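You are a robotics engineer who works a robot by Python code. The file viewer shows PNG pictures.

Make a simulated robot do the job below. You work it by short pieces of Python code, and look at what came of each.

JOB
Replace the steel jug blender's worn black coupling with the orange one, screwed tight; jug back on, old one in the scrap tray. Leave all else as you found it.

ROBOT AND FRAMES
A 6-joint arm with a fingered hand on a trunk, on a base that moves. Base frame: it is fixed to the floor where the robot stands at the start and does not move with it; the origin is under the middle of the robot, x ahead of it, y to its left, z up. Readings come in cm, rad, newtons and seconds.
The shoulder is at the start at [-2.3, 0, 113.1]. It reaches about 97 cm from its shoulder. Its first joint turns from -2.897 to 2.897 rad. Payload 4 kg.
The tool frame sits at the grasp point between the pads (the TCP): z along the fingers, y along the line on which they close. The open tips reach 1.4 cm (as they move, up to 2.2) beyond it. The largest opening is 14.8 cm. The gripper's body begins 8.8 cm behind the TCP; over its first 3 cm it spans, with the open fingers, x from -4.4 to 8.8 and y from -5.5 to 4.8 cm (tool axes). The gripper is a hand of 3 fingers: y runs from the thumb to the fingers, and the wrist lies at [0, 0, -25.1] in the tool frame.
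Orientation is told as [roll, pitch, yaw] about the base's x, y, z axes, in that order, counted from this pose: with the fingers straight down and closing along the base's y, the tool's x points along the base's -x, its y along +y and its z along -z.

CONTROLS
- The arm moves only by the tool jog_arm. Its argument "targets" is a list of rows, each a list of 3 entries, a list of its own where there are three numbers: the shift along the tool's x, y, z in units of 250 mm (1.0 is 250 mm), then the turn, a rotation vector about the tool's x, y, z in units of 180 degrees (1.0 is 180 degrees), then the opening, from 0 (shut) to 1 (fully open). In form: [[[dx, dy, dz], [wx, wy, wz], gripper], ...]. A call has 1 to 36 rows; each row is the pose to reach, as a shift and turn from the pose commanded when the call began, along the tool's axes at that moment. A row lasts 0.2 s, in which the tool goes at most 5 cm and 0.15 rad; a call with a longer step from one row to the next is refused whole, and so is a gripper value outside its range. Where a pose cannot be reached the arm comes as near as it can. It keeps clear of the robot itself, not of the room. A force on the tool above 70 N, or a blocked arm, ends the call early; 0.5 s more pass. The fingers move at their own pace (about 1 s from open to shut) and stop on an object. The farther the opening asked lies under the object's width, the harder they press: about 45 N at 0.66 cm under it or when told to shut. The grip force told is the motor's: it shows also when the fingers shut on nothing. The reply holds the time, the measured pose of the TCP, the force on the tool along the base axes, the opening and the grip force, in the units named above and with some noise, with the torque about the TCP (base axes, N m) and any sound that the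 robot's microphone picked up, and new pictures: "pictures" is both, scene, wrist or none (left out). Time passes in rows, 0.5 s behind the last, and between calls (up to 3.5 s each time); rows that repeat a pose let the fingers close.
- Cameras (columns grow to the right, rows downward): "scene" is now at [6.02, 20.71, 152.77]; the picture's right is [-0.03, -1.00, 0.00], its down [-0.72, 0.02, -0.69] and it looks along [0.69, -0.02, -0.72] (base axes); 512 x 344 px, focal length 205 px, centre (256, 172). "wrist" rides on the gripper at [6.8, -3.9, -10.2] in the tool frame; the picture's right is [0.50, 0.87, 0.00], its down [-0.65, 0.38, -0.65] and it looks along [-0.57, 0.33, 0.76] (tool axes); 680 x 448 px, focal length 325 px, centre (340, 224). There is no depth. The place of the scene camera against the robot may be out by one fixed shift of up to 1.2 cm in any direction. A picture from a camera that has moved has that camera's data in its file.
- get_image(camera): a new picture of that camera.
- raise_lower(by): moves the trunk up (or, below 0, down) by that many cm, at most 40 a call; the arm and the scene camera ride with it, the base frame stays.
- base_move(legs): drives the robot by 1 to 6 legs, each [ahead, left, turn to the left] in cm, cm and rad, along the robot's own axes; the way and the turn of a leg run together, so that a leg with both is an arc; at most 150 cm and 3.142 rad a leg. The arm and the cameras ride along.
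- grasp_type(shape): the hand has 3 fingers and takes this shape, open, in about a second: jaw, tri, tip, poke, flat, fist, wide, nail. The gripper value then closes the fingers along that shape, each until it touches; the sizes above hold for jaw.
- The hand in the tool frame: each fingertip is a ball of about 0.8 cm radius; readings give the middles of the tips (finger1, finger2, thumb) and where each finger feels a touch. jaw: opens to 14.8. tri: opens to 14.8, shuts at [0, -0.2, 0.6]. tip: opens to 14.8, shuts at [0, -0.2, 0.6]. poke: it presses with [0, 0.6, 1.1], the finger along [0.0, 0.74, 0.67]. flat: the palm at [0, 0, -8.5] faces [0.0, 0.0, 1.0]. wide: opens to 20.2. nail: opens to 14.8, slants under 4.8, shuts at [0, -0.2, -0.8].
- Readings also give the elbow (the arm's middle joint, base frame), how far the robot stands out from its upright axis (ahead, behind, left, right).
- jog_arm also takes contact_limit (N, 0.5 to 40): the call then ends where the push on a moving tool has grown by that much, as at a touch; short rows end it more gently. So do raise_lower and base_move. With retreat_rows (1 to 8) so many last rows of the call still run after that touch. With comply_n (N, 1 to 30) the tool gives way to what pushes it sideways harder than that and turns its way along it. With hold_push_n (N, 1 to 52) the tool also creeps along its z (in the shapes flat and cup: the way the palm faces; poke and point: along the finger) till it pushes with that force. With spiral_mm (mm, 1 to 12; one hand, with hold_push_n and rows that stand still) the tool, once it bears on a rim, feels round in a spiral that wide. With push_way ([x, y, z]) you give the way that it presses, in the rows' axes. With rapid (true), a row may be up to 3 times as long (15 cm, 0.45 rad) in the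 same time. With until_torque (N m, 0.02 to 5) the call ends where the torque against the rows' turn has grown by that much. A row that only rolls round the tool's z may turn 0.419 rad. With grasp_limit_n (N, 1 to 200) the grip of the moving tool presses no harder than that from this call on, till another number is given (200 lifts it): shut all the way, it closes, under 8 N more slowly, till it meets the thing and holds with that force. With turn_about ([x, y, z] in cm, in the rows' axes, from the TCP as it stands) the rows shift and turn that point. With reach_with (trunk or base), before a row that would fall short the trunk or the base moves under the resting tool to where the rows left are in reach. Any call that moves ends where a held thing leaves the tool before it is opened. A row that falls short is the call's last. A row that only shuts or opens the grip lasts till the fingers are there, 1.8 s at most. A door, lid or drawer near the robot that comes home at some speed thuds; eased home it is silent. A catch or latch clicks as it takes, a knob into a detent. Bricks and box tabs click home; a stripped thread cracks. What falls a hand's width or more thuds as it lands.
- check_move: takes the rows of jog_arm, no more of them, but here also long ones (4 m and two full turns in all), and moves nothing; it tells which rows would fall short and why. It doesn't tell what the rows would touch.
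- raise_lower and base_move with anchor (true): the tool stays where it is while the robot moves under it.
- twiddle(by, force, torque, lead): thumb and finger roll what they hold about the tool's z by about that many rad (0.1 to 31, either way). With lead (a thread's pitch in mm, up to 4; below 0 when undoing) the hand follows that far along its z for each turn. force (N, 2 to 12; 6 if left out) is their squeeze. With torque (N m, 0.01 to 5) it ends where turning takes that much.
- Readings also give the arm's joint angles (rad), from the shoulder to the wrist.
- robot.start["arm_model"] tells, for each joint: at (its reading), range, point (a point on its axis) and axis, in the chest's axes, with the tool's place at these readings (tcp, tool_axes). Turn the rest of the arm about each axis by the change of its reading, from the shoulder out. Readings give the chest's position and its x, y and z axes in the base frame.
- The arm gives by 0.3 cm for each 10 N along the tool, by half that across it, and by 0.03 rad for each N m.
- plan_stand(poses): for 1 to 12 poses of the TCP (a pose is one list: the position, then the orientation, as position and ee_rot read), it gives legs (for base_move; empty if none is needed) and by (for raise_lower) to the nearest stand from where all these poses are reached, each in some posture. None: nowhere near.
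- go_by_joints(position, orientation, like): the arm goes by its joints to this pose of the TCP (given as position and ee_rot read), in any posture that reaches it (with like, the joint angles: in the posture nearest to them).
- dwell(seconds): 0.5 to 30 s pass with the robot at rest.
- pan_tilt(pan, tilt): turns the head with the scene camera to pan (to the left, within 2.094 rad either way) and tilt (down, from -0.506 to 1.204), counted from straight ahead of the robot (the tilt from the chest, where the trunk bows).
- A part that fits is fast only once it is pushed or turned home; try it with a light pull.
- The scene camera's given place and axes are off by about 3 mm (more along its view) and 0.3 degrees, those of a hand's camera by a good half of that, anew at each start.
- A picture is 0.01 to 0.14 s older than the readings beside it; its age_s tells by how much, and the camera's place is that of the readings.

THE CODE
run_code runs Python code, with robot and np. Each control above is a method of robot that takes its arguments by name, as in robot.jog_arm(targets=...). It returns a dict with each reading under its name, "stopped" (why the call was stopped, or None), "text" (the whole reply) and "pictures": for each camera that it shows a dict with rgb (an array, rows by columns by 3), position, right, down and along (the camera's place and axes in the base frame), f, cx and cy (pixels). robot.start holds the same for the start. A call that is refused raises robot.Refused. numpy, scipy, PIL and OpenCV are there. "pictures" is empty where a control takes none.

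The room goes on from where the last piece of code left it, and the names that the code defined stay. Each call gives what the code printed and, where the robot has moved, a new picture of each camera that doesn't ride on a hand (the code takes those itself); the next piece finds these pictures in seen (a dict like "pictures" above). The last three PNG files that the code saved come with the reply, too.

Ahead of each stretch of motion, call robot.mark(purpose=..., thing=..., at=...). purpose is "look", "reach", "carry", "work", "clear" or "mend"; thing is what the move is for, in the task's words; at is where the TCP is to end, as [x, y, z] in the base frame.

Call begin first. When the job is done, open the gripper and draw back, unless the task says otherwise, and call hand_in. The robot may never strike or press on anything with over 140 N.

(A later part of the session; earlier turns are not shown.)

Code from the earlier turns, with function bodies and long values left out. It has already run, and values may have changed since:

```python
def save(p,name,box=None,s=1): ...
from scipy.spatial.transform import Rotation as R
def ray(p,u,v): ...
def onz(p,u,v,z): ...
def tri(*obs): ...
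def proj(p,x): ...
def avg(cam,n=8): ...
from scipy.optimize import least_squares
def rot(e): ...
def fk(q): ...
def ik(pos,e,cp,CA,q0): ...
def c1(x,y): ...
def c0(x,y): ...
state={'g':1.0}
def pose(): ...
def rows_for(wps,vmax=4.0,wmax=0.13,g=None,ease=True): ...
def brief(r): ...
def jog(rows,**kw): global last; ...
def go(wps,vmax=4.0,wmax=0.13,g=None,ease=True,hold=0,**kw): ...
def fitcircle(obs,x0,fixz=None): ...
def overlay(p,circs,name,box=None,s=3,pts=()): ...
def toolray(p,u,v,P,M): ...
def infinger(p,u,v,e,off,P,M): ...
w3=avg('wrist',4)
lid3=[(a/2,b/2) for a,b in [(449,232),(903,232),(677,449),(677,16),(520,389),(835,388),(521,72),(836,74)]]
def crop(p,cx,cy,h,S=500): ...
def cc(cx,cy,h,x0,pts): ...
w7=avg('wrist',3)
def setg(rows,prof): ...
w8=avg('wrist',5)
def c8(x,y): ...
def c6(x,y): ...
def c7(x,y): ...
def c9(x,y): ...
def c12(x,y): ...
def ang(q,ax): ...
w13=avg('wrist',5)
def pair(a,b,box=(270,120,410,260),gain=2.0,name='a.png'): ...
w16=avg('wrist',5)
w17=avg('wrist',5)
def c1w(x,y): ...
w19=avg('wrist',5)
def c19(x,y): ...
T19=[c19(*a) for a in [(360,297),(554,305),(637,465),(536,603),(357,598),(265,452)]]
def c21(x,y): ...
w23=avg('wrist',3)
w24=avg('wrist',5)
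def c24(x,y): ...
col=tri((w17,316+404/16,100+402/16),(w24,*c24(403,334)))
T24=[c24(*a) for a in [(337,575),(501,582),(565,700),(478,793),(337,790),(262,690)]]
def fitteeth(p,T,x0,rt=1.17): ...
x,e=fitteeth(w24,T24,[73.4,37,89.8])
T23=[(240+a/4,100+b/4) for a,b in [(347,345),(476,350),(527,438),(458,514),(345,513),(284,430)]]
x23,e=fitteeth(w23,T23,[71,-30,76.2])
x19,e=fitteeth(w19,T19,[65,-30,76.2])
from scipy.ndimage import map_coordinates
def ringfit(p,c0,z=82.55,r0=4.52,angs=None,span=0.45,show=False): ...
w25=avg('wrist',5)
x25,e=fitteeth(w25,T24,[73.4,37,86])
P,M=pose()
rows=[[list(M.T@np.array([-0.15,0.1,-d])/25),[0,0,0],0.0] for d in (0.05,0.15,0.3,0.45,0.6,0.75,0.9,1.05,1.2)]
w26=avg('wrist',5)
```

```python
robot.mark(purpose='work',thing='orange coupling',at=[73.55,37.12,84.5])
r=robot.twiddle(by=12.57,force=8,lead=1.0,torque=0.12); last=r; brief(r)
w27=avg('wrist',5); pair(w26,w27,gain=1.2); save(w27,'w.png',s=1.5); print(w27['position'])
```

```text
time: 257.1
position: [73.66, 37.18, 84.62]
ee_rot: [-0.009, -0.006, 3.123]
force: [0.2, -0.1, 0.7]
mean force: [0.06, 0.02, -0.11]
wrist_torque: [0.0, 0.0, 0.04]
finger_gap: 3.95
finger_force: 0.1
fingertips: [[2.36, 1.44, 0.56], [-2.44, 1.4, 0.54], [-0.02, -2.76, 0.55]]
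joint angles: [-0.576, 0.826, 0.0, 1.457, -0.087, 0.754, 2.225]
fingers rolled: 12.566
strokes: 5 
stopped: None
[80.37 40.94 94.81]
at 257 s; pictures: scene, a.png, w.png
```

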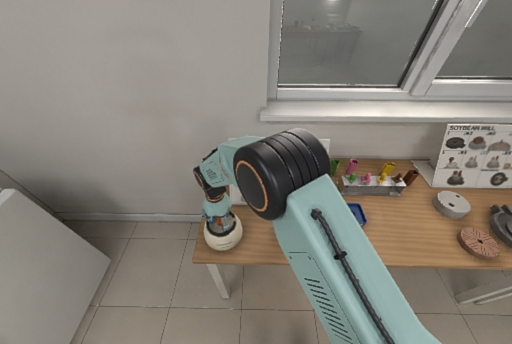

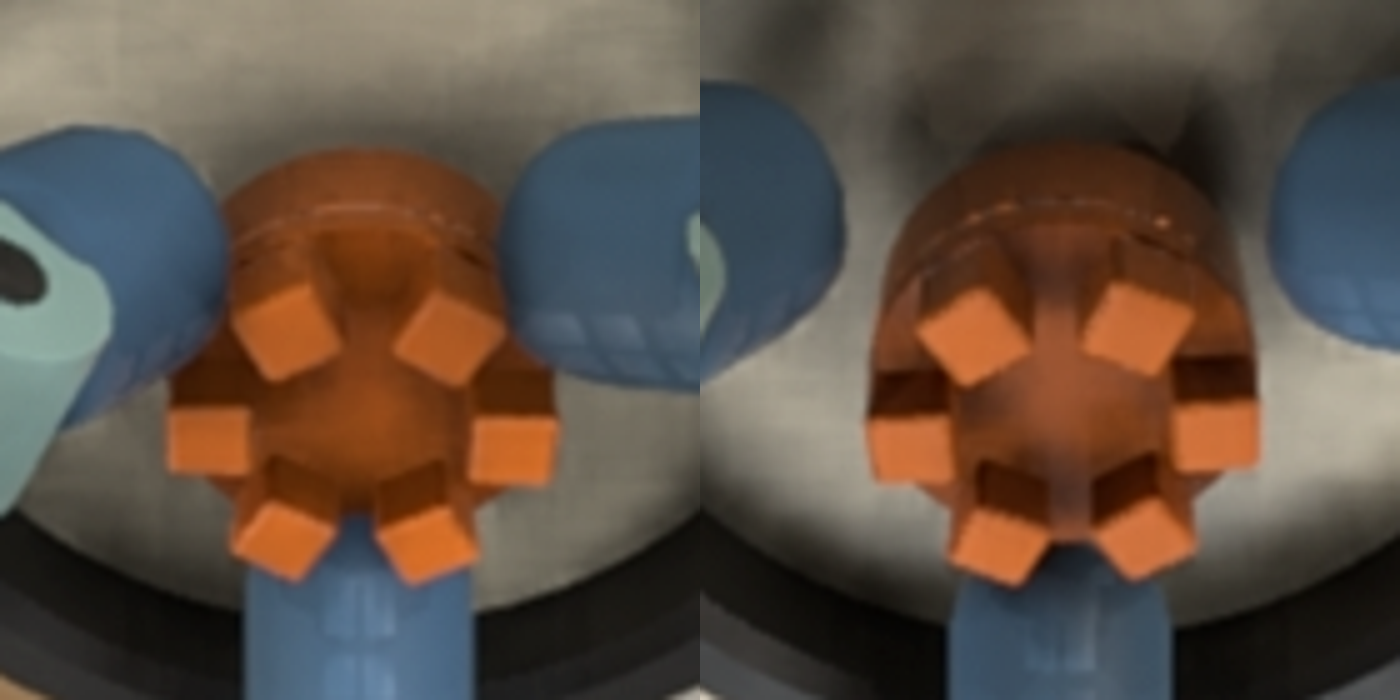

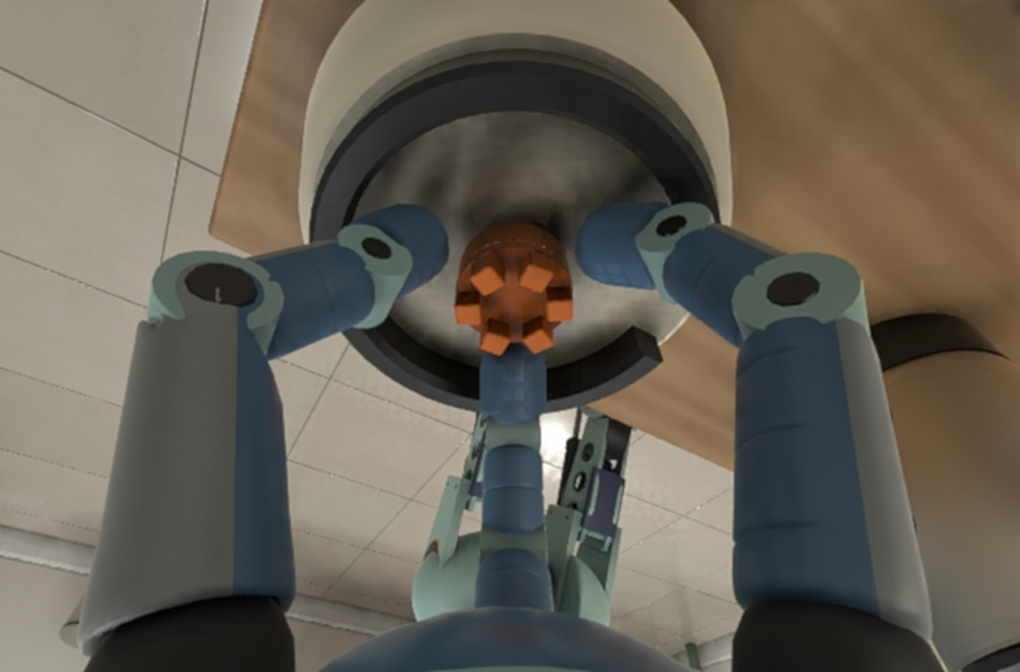

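```python
r=robot.twiddle(by=22,force=9,lead=1.0,torque=0.15); last=r; brief(r)
w28=avg('wrist',5); pair(w27,w28,gain=1.2); save(w28,'w.png',s=1.5); print(w28['position'])
```

```text
time: 320.7
position: [73.43, 37.13, 84.06]
ee_rot: [-0.02, -0.001, -2.616]
force: [0.5, 0.3, 1.9]
mean force: [-0.01, 0.06, 0.51]
wrist_torque: [-0.01, -0.05, 0.01]
finger_gap: 4.01
finger_force: 0.0
fingertips: [[2.49, 1.6, 0.61], [-2.27, 1.43, 0.62], [-0.01, -2.73, 0.58]]
touch: [[2.41, 1.67, 1.48], -, -]
joint angles: [-0.572, 0.834, 0.0, 1.461, -0.075, 0.742, 1.672]
fingers rolled: 12.2
strokes: 7
stopped: the twist at the wrist rose to the torque asked for 
stopped: the twist at the wrist rose to the torque asked for
[77.33 43.76 94.25]
at 321 s; pictures: scene, a.png, w.png
```

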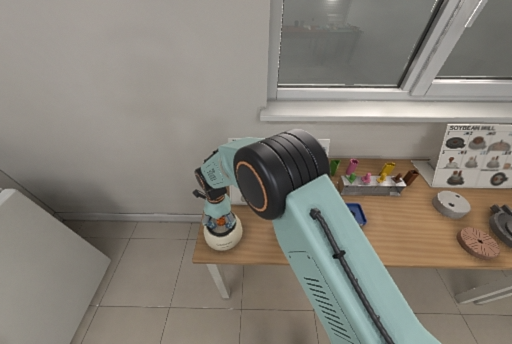

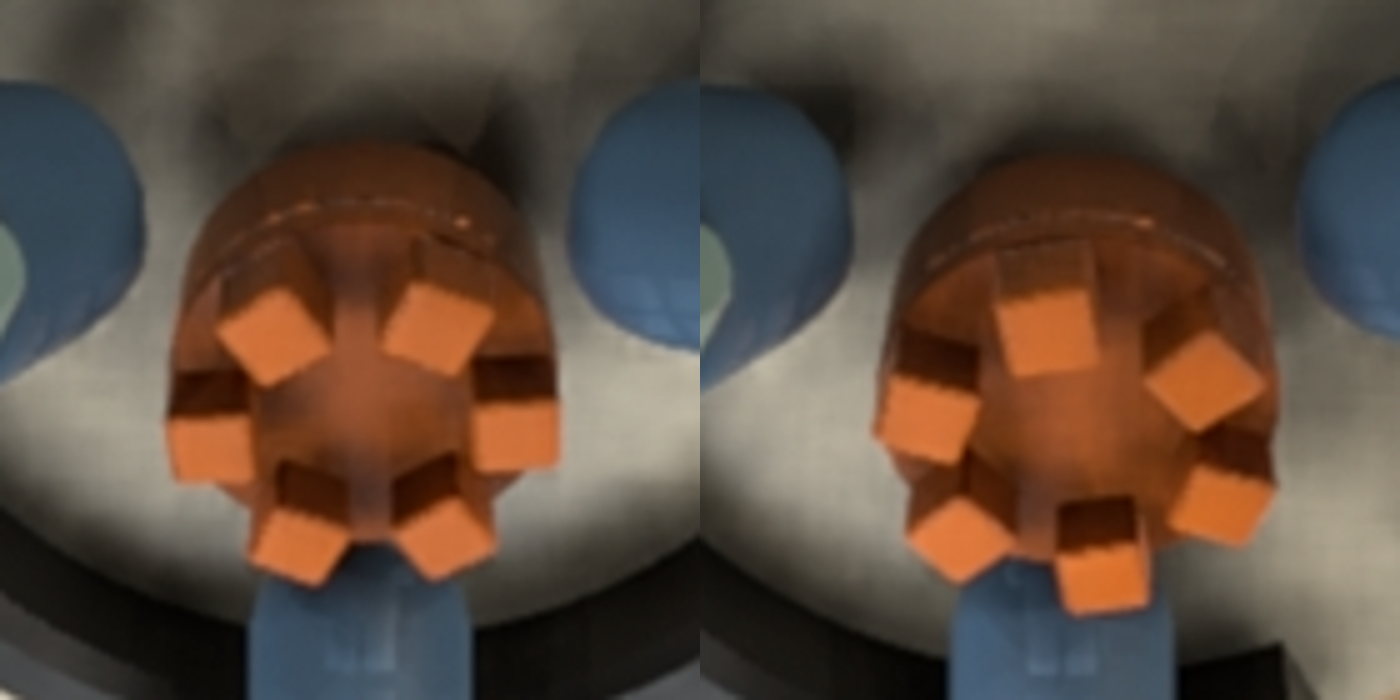

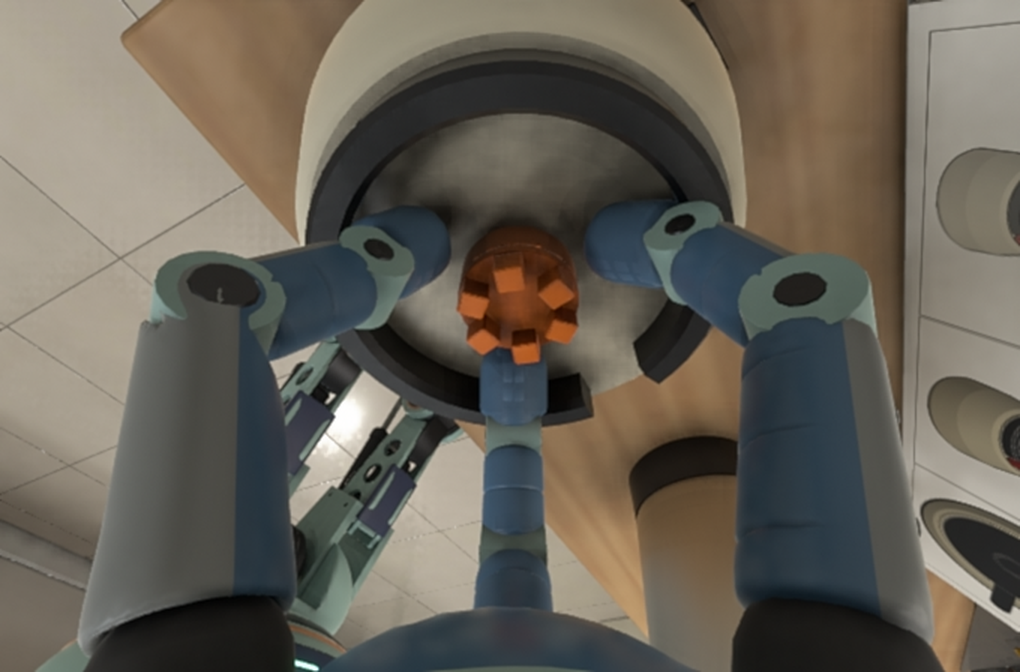

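```python
def cp(x,y): return (270+(x%700)/5,120+y/5)
T27=[cp(*a) for a in [(272,335),(437,327),(516,434),(445,543),(298,549),(210,450)]]
T28=[cp(*a) for a in [(1047,332),(1204,382),(1222,506),(1104,580),(959,540),(926,421)]]
x27,e=fitteeth(w27,T27,[73.5,37,85]); print(np.round(x27,3).tolist(),e,ringfit(w27,[73.55,37.2]))
x28,e=fitteeth(w28,T28,[73.5,37,85]); print(np.round(x28,3).tolist(),e,ringfit(w28,[73.55,37.2]))
print('tooth angle',np.degrees(x28[3])%60)
ax=x28[:2]
print('notch (top outer corners)',ang(onz(w28,594/1.5,416/1.5,83.7),ax),ang(onz(w28,659/1.5,383/1.5,83.7),ax))
save(w28,'w.png',(330,200,480,300),8)
```

```text
[73.704, 37.252, 85.092, 1.096, -0.013, 0.024] 0.2098396202652386 (array([73.64, 37.19]), 4, 0.003)
[73.643, 37.285, 84.829, 1.232, -0.004, -0.001] 0.17923263442117815 (array([73.63, 37.27]), 9, 0.007)
tooth angle 10.614073101984587
notch (top outer corners) (-92.6, 5.53) (-67.4, 5.48)
at 321 s; pictures: w.png
```

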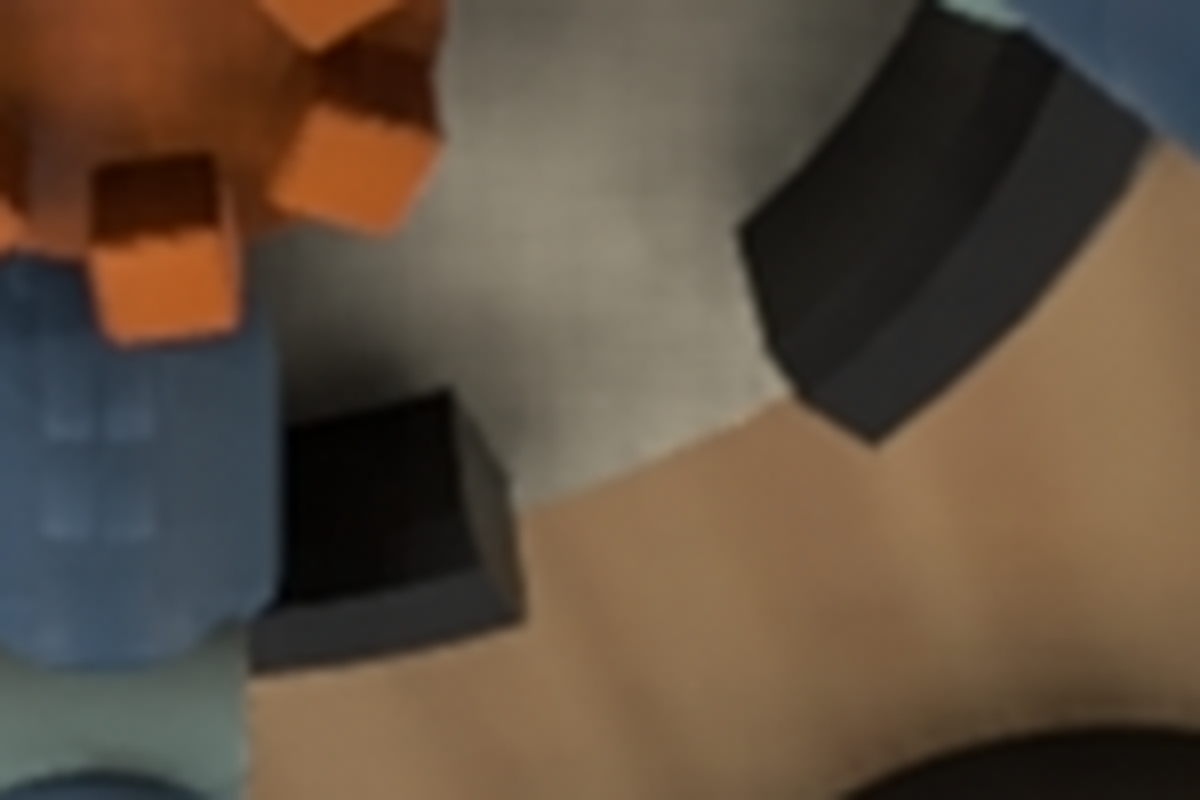

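```python
robot.mark(purpose='work',thing='orange coupling',at=[73.58,37.2,84.4])
state['g']=4.0/14.8
r=go([([73.56,37.2,84.42],[0,0,last['ee_rot'][2]])],vmax=0.5,ease=False)
r=robot.twiddle(by=0.8,force=12,lead=1.0,torque=0.25); last=r; brief(r)
w29=avg('wrist',5); pair(w28,w29,gain=1.2); save(w29,'w.png',s=1.5); print(w29['position'])
```

```text
time: 321.4
position: [73.54, 37.09, 84.45]
ee_rot: [0.002, -0.003, -2.619]
force: [0.4, 0.5, 0.5]
wrist_torque: [0.0, 0.03, -0.02]
finger_gap: 4.07
finger_force: 0.1
fingertips: [[2.54, 1.37, 0.57], [-2.42, 1.41, 0.48], [-0.04, -2.88, 0.55]]
joint angles: [-0.579, 0.833, 0.0, 1.45, -0.103, 0.757, 1.7]
joints allow a turn about the tool's z of: [1.222, -4.712] 
stopped: None
time: 329.4
position: [73.57, 37.09, 84.46]
ee_rot: [0.003, -0.005, 2.868]
force: [1.2, -0.4, 0.6]
mean force: [-0.72, -0.2, -0.4]
wrist_torque: [-0.01, 0.02, 0.03]
finger_gap: 3.92
finger_force: 0.0
fingertips: [[2.44, 1.41, 0.54], [-2.33, 1.31, 0.5], [0.01, -2.74, 0.52]]
joint angles: [-0.579, 0.834, 0.0, 1.449, -0.099, 0.759, 2.492]
fingers rolled: 0.803
strokes: 1 
stopped: None
[81.17 39.1  94.53]
at 329 s; pictures: scene, a.png, w.png
```

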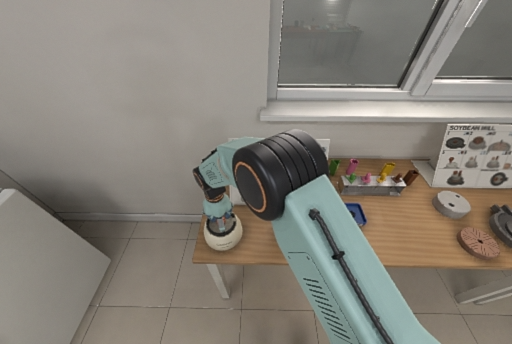

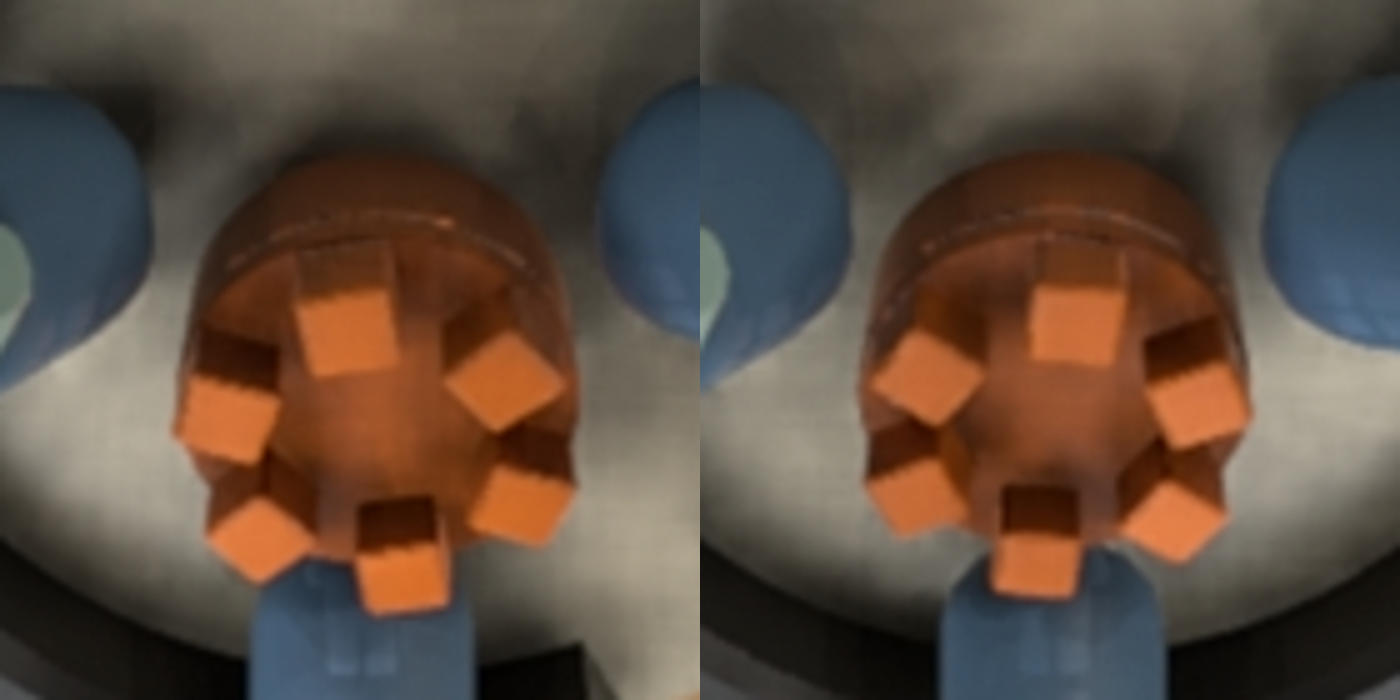

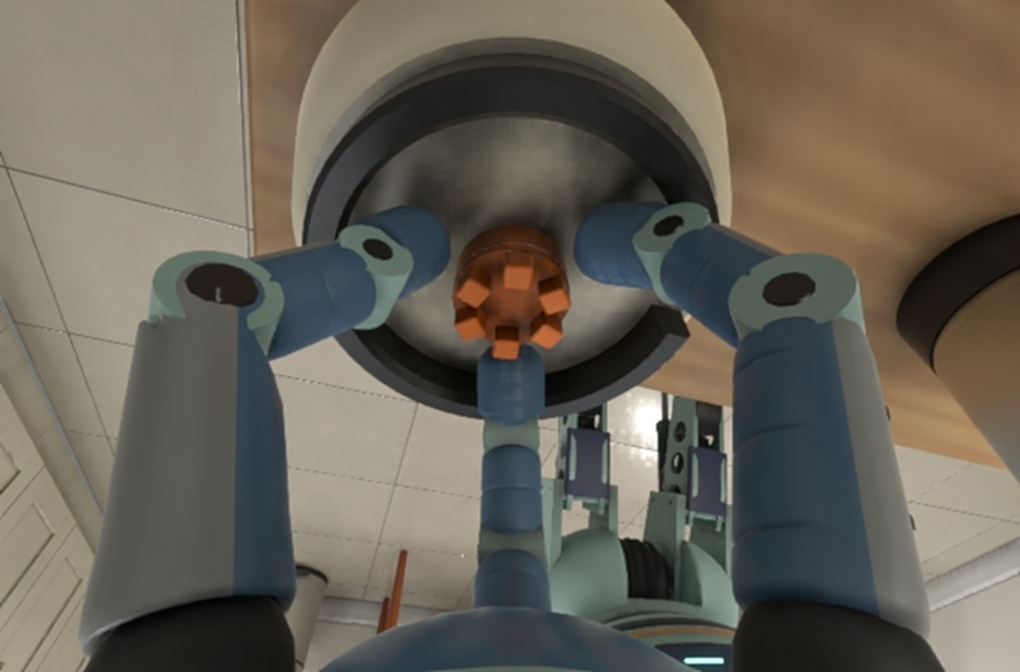

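```python
T29=[cp(*a) for a in [(1076,324),(1199,408),(1175,521),(1036,566),(918,496),(928,381)]]
x29,e=fitteeth(w29,T29,[73.5,37,85]); print(np.round(x29,3).tolist(),e)
print('tooth angle',np.degrees(x29[3])%60)
print('notch',ang(onz(w29,690/1.5,335/1.5,83.7),x29[:2]))
```

```text
[73.671, 37.133, 84.85, 0.129, -0.005, -0.007] 0.35892157301549127
tooth angle 7.404573670093036
notch (-93.0, 5.51)
at 329 s; pictures: none, as the robot has not moved
```

```python
robot.mark(purpose='work',thing='orange coupling',at=[73.6,37.12,84.45])
r=jog([[[0,0,0],[0,0,0],0.1]]*2,grasp_limit_n=21)
rows=[[[0,0,0],[0,0,a/np.pi],0.1] for a in np.arange(0.03,0.31,0.03)]
r=jog(rows,until_torque=0.25)
w30=avg('wrist',3); pair(w29,w30,gain=1.2); save(w30,'w.png',s=1.5)
```

```text
time: 331.1
position: [73.5, 37.12, 84.27]
ee_rot: [0.003, -0.006, 2.868]
force: [-0.1, -0.1, -2.7]
mean force: [-0.77, 0.38, -0.4]
wrist_torque: [0.02, -0.04, -0.04]
finger_gap: 2.92
finger_force: 20.8
fingertips: [[1.92, 1.03, 0.52], [-1.71, 1.05, 0.45], [0.02, -2.11, 0.54]]
touch: [[1.36, 0.83, 0.52], [-1.36, 0.85, 0.42], [0.05, -1.62, 0.46]]
joint angles: [-0.579, 0.834, 0.0, 1.45, -0.099, 0.757, 2.492]
joints allow a turn about the tool's z of: [0.524, -5.411] 
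stopped: None
time: 334.6
position: [73.61, 37.02, 84.23]
ee_rot: [-0.002, 0.002, 2.611]
force: [3.0, -1.7, -0.1]
wrist_torque: [0.06, -0.03, 0.27]
finger_gap: 2.94
finger_force: 21.1
fingertips: [[1.68, 0.96, 0.49], [-1.88, 1.05, 0.49], [0.02, -2.11, 0.54]]
touch: [[1.31, 0.55, 0.33], [-1.42, 0.77, 0.37], [-0.11, -1.6, 0.41]]
joint angles: [-0.578, 0.833, 0.0, 1.457, -0.103, 0.745, 2.752]
joints allow a turn about the tool's z of: [0.175, -5.76]
stopped in row 10: the torque grew by the amount asked; the commanded pose is now the measured one 
stopped: stopped in row 10: the torque grew by the amount asked; the commanded pose is now the measured one
at 335 s; pictures: scene, a.png, w.png
```

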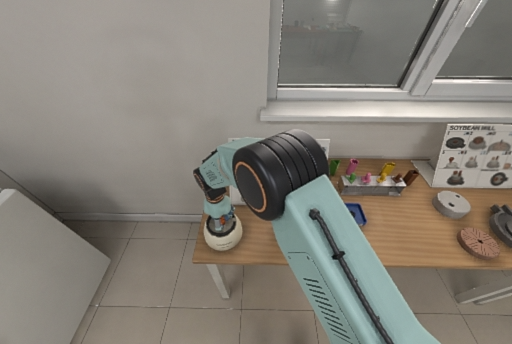

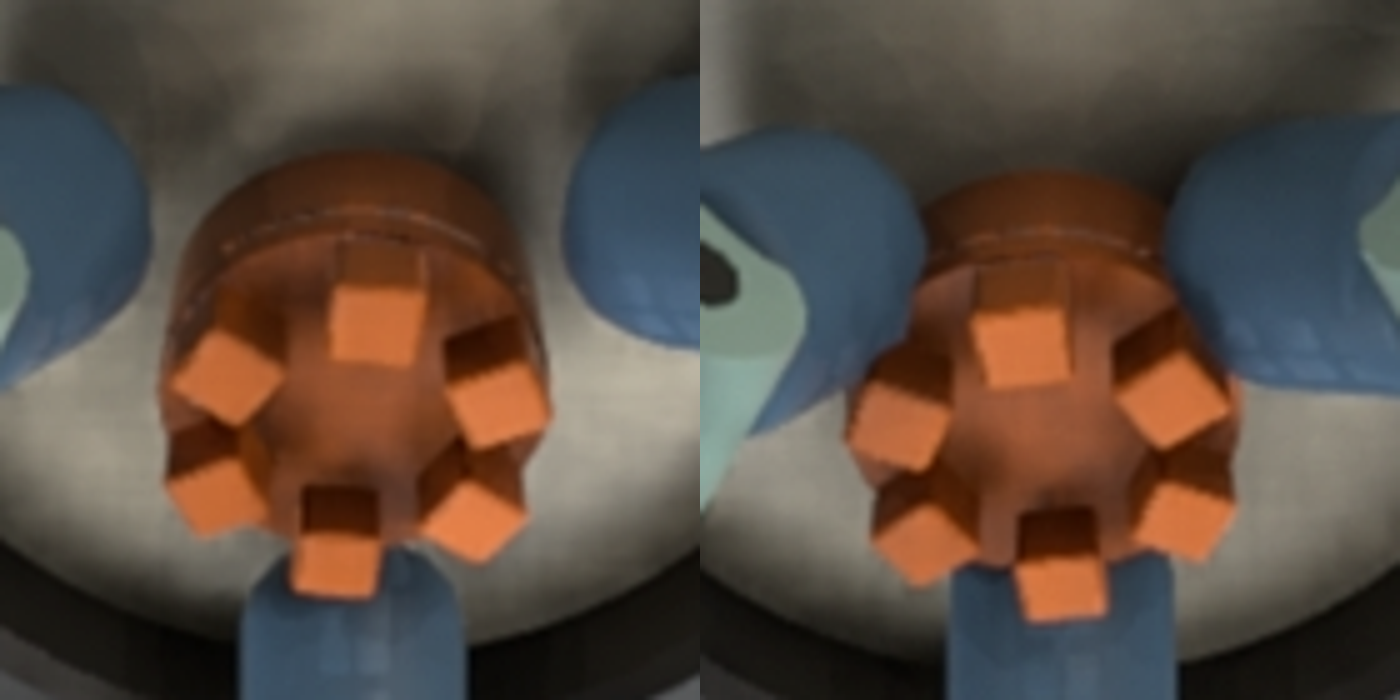

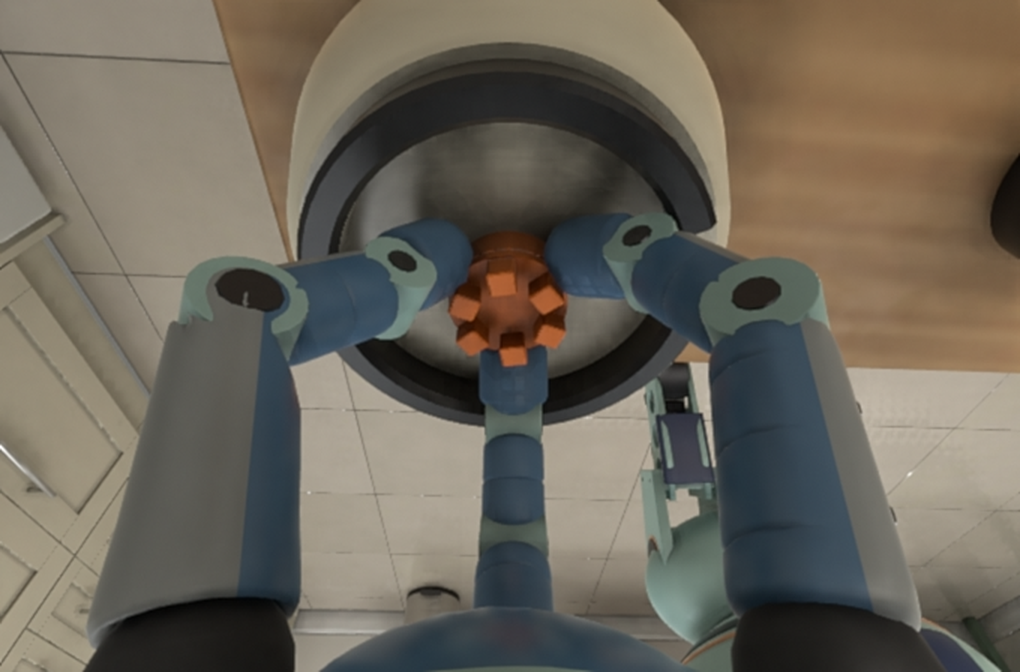

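```python
robot.mark(purpose='clear',thing='orange coupling',at=[73.6,37.1,91])
r=jog([[[0,0,0],[0,0,0],0.3]]*2)
rows=rows_for([([73.6,37.1,87],[0,0,2.66]),([73.6,37.1,91.5],[0,0,2.9])],vmax=2.6)
rows=setg(rows,[(0,0.3),(0.45,0.3),(1,0.6)])
r=jog(rows)
w31=avg('wrist',5); save(w31,'w.png',(220,0,460,240),4.5)
p31=avg('scene',6); save(p31,'a.png',(190,170,340,270),8)
```

```text
time: 336.5
position: [73.51, 37.04, 84.15]
ee_rot: [-0.002, 0.0, 2.599]
force: [0.6, 0.0, -0.2]
mean force: [0.53, -0.6, -0.81]
wrist_torque: [0.04, 0.0, 0.0]
finger_gap: 4.61
finger_force: 0.0
fingertips: [[2.57, 1.52, 0.58], [-2.62, 1.47, 0.54], [-0.06, -3.0, 0.63]]
joint angles: [-0.579, 0.834, 0.0, 1.459, -0.105, 0.742, 2.766]
joints allow a turn about the tool's z of: [0.175, -5.76] 
stopped: None
time: 338.0
position: [73.54, 37.2, 91.48]
ee_rot: [-0.001, 0.002, 2.898]
force: [1.7, 0.3, -1.0]
wrist_torque: [0.02, -0.02, 0.0]
finger_gap: 8.73
finger_force: 0.0
fingertips: [[4.52, 2.58, 0.56], [-4.5, 2.55, 0.56], [-0.06, -5.19, 0.67]]
joint angles: [-0.588, 0.71, 0.0, 1.456, -0.091, 0.871, 2.456]
joints allow a turn about the tool's z of: [0.524, -5.411] 
stopped: None
at 338 s; pictures: scene, w.png, a.png
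```

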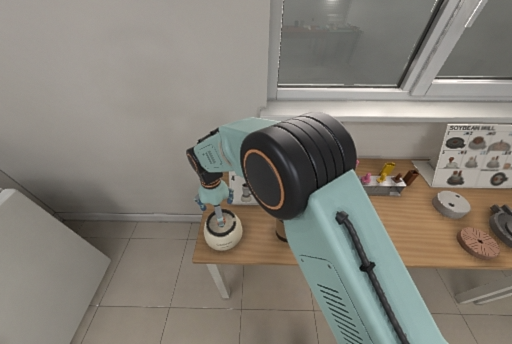

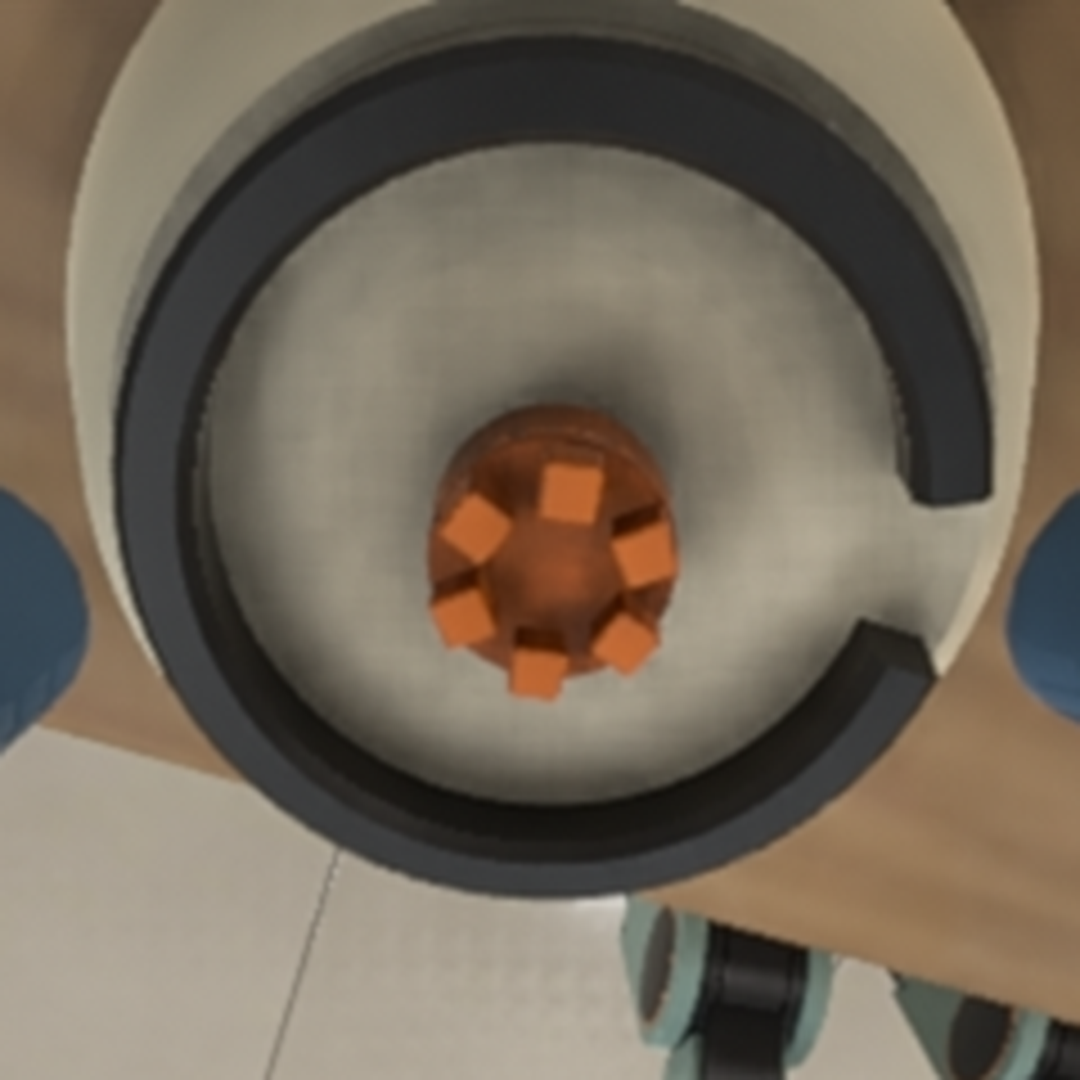

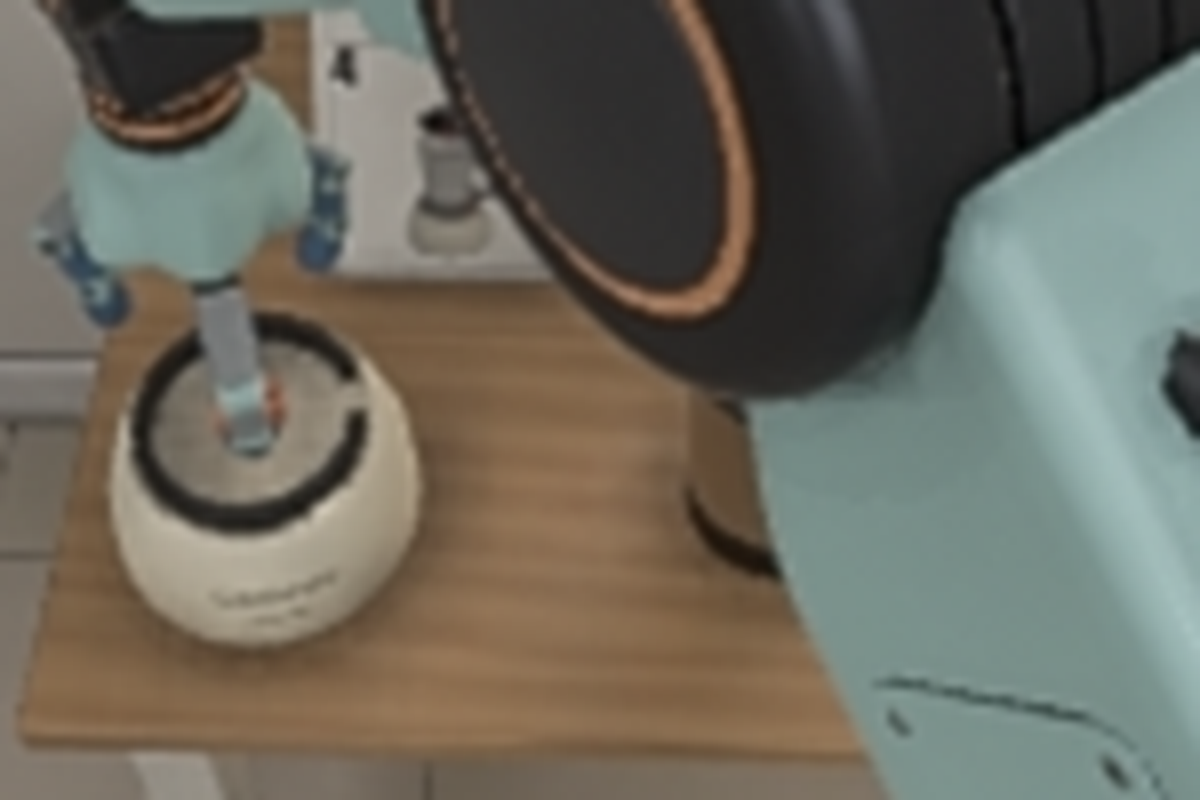

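```python
def c31(x,y): return (220+x/4.5,y/4.5)
T31=[c31(*a) for a in [(571,492),(645,555),(625,644),(537,675),(463,619),(477,528)]]
x31,e=fitteeth(w31,T31,[73.5,37,85]); print(np.round(x31,3).tolist(),e,np.degrees(x31[3])%60, ringfit(w31,[73.6,37.15]))
RC=x31[:2].copy()
print('notch',ang(onz(w31,*c31(992,497),83.7),RC),ang(onz(w31,*c31(935,680),83.7),RC))
print('old notch',ang(onz(w8,*c8(32,320),83.7),[75.07,36.96]),ang(onz(w8,*c8(122,98),83.7),[75.07,36.96]))
robot.mark(purpose='reach',thing='jug',at=[72.85,11.6,86.7])
rows=rows_for([([73.5,33,95.5],[0,0,2.95]),([73.1,20,97],[0,0,3.05]),([72.9,13.5,96.3],[0,0,3.1]),([72.85,11.6,94.8],[0,0,3.1])],vmax=3.8)
rows=setg(rows,[(0,0.6),(0.7,1),(1,1)])
r=jog(rows)
w32=avg('wrist',4); overlay(w32,[(72.85,11.6,89.45,5.48)],'w.png',s=2,pts=[[72.85,11.6,92.15]])
```

```text
[73.587, 37.067, 84.958, 6.395, 0.013, 0.02] 0.08397373268266503 6.397460965032224 (array([73.46, 37.02]), 50, 0.009)
notch (-67.4, 5.51) (-93.9, 5.55)
old notch (-78.8, 5.39) (-106.3, 5.45)
time: 340.5
position: [72.91, 11.66, 94.98]
ee_rot: [0.003, 0.003, 3.1]
force: [0.3, 0.1, 0.2]
wrist_torque: [-0.01, -0.03, -0.01]
finger_gap: 14.79
finger_force: 0.1
fingertips: [[7.12, 4.09, 0.55], [-7.1, 4.12, 0.56], [-0.07, -8.22, 0.67]]
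joint angles: [-0.143, 0.426, 0.0, 1.85, -0.033, 0.742, 1.778]
joints allow a turn about the tool's z of: [1.222, -4.712] 
stopped: None
at 340 s; pictures: scene, w.png
```

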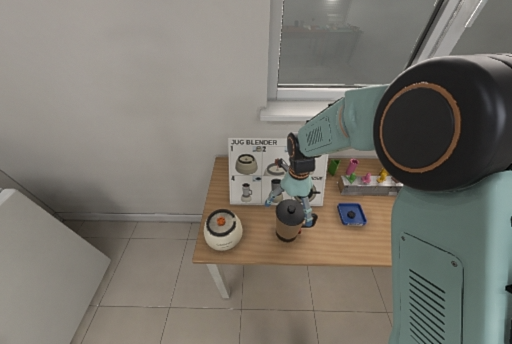

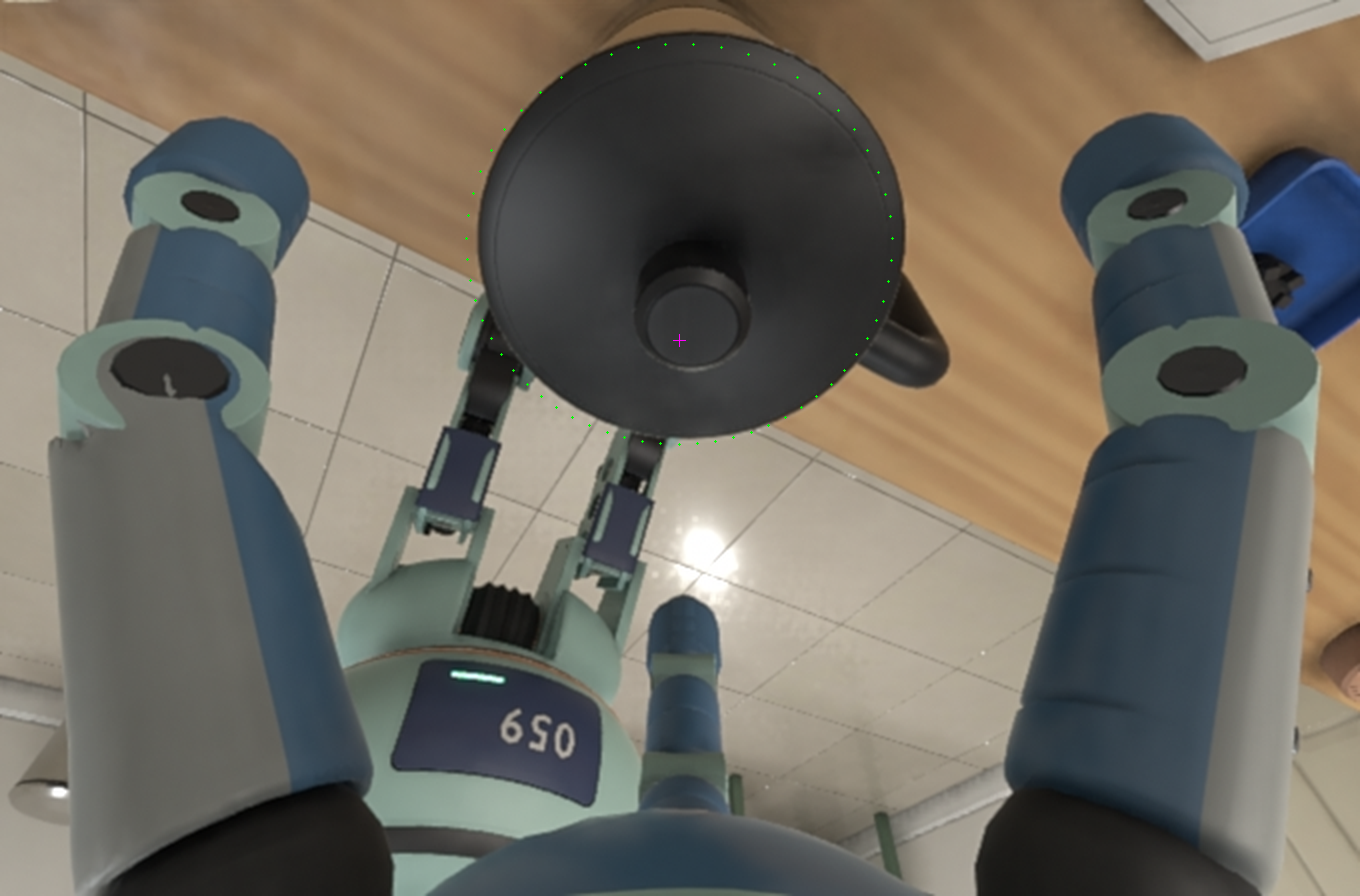

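```python
lid32=[(a/2,b/2) for a,b in [(477,236),(905,236),(691,438),(691,32),(545,382),(838,383),(546,86),(838,86)]]
k32=[(a/2,b/2) for a,b in [(646,325),(739,325),(692,284),(692,366)]]
k7=[(a/1.6,b/1.6) for a,b in [(460,500),(594,500),(527,463),(527,537)]]
lid7=[(a/1.6,b/1.6) for a,b in [(238,318),(820,318),(529,539),(529,102)]]
print('knob',fitcircle([(w32,k32),(w7,k7)],[73,11.5,92,1.07]))
print('lid',fitcircle([(w32,lid32),(w7,lid7)],[73,11.5,89.4,5.48]))
for z in (89.2,89.45,89.7): print(fitcircle([(w32,lid32)],[73,11.5,89.4,5.48],z)[0],fitcircle([(w7,lid7)],[73,11.5,89.4,5.48],z)[0],fitcircle([(w3,lid3)],[75,37,98,5.48],z+8.45)[0])
for z in (91.9,92.15,92.4): print(fitcircle([(w32,k32)],[73,11.5,92,1.07],z)[0],fitcircle([(w7,k7)],[73,11.5,92,1.07],z)[0])
JC=fitcircle([(w32,lid32)],[73,11.5,89.4,5.48],89.45)[0][:2]
for z in (86.8,87.25,87.7): print('handle',ang(onz(w32,921/2,363/2,z),JC),ang(onz(w32,885/2,347/2,z),JC))
print('cam tcp',w32['position']-pose()[1]@[6.8,-3.9,-10.2])
save(w32,'w.png',(400,100,520,220),8)
```

```text
knob (array([73.06, 11.47, 91.89,  1.07]), np.float64(1.4684344123708053))
lid (array([73.1 , 11.51, 89.38,  5.44]), np.float64(1.8416873910959117))
[73.1  11.38 89.2   5.54] [73.03 11.71 89.2   5.56] [75.02 37.1  97.65  5.56]
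[73.21 11.44 89.45  5.46] [73.01 11.46 89.45  5.37] [75.01 36.98 97.9   5.47]
[73.31 11.5  89.7   5.37] [72.99 11.21 89.7   5.19] [75.01 36.86 98.15  5.37]
[73.17 11.43 91.9   1.08] [73.03 11.46 91.9   1.06]
[73.3  11.51 92.15  1.06] [73.   11.08 92.15  1.  ]
[73.42 11.58 92.4   1.04] [72.97 10.71 92.4   0.95]
handle (-91.9, 8.98) (-92.7, 7.5)
handle (-90.8, 8.66) (-91.5, 7.21)
handle (-89.7, 8.34) (-90.1, 6.93)
cam tcp [72.97 11.67 94.97]
at 340 s; pictures: w.png
```

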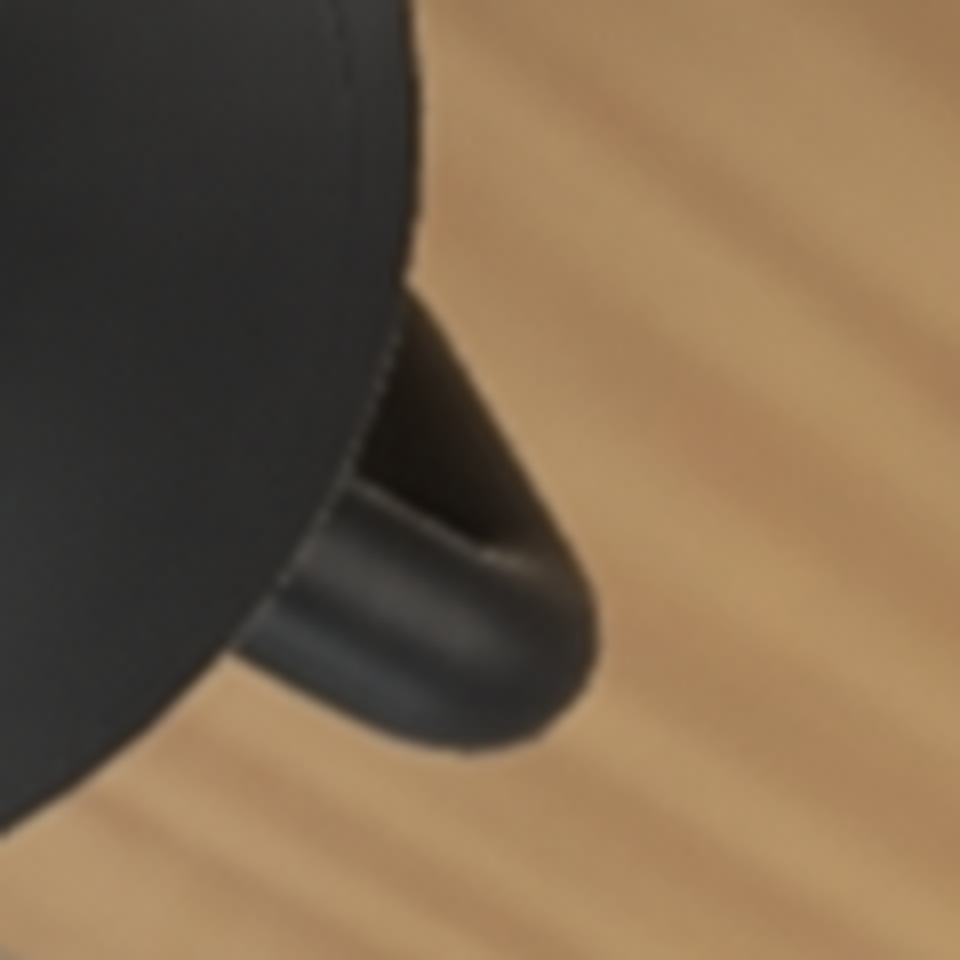

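```python
robot.mark(purpose='reach',thing='jug',at=[73.08,11.46,86.7])
r=go([([73.08,11.46,92.5],[0,0,3.1]),([73.08,11.46,86.8],[0,0,3.1])],vmax=2.2)
w33=avg('wrist',2); print(w33['position']-pose()[1]@[6.8,-3.9,-10.2])
overlay(w33,[(73.12,11.46,89.4,5.46),(73.12,11.46,91.9,1.07)],'w1.png',s=1.5)
```

```text
time: 341.9
position: [73.15, 11.41, 86.78]
ee_rot: [-0.004, -0.001, 3.099]
force: [-0.5, -0.1, -0.7]
wrist_torque: [0.0, -0.01, 0.01]
finger_gap: 14.79
finger_force: 0.0
fingertips: [[7.12, 4.09, 0.55], [-7.1, 4.12, 0.56], [-0.07, -8.22, 0.67]]
joint angles: [-0.129, 0.585, 0.0, 1.864, -0.023, 0.569, 1.761]
joints allow a turn about the tool's z of: [1.222, -4.712] 
stopped: None
[72.96 11.47 86.86]
at 342 s; pictures: scene, w1.png
```

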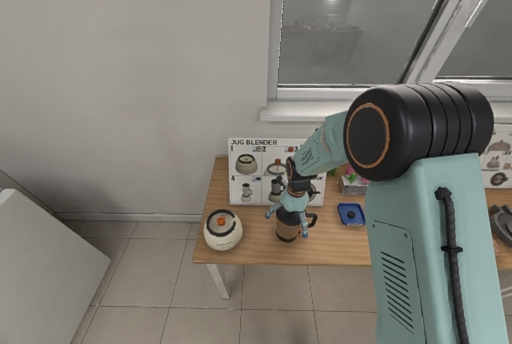

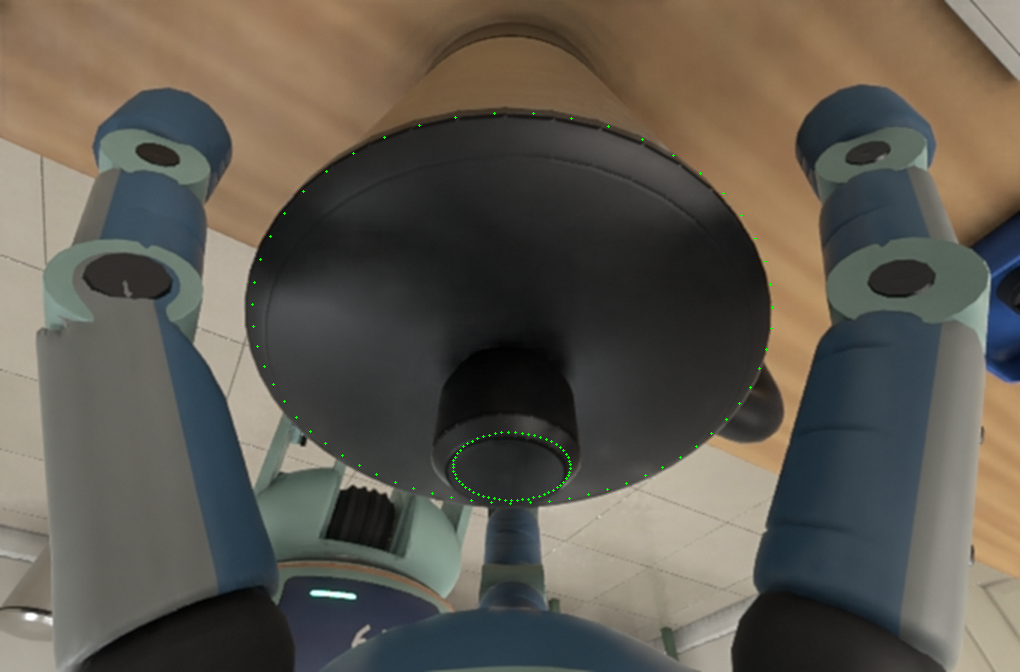

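```python
r=jog([[[0,0,0],[0,0,0],0.55]]*3,grasp_limit_n=30)
G1=(np.array(last['position']),np.array(last['ee_rot']))
w34=avg('wrist',3); overlay(w34,[(73.12,11.46,89.4,5.46),(73.12,11.46,91.9,1.07)],'w1.png',s=1.5)
print(w34['position']-pose()[1]@[6.8,-3.9,-10.2])
def circ3(T):
    T=np.array(T,float)[:,:2]; s=least_squares(lambda x:np.hypot(T[:,0]-x[0],T[:,1]-x[1])-x[2],[0,0,5]); return s.x
print(circ3(last['touch']),circ3(last['fingertips']))
```

```text
time: 343.9
position: [73.14, 11.39, 86.79]
ee_rot: [0.001, -0.003, 3.097]
force: [-0.3, -0.9, -0.4]
mean force: [0.32, -0.53, -0.25]
wrist_torque: [-0.18, -0.03, -0.01]
finger_gap: 9.33
finger_force: 30.5
fingertips: [[4.71, 2.93, 0.6], [-4.6, 2.7, 0.58], [0.0, -5.67, 0.51]]
touch: [[4.48, 2.56, 0.51], [-4.33, 2.38, 0.45], [0.16, -5.3, 0.36]]
joint angles: [-0.133, 0.585, 0.0, 1.864, -0.033, 0.569, 1.772]
joints allow a turn about the tool's z of: [1.222, -4.712] 
stopped: None
[72.96 11.32 86.69]
[ 0.13 -0.17  5.13] [ 0.13 -0.15  5.52]
at 344 s; pictures: scene, w1.png
```

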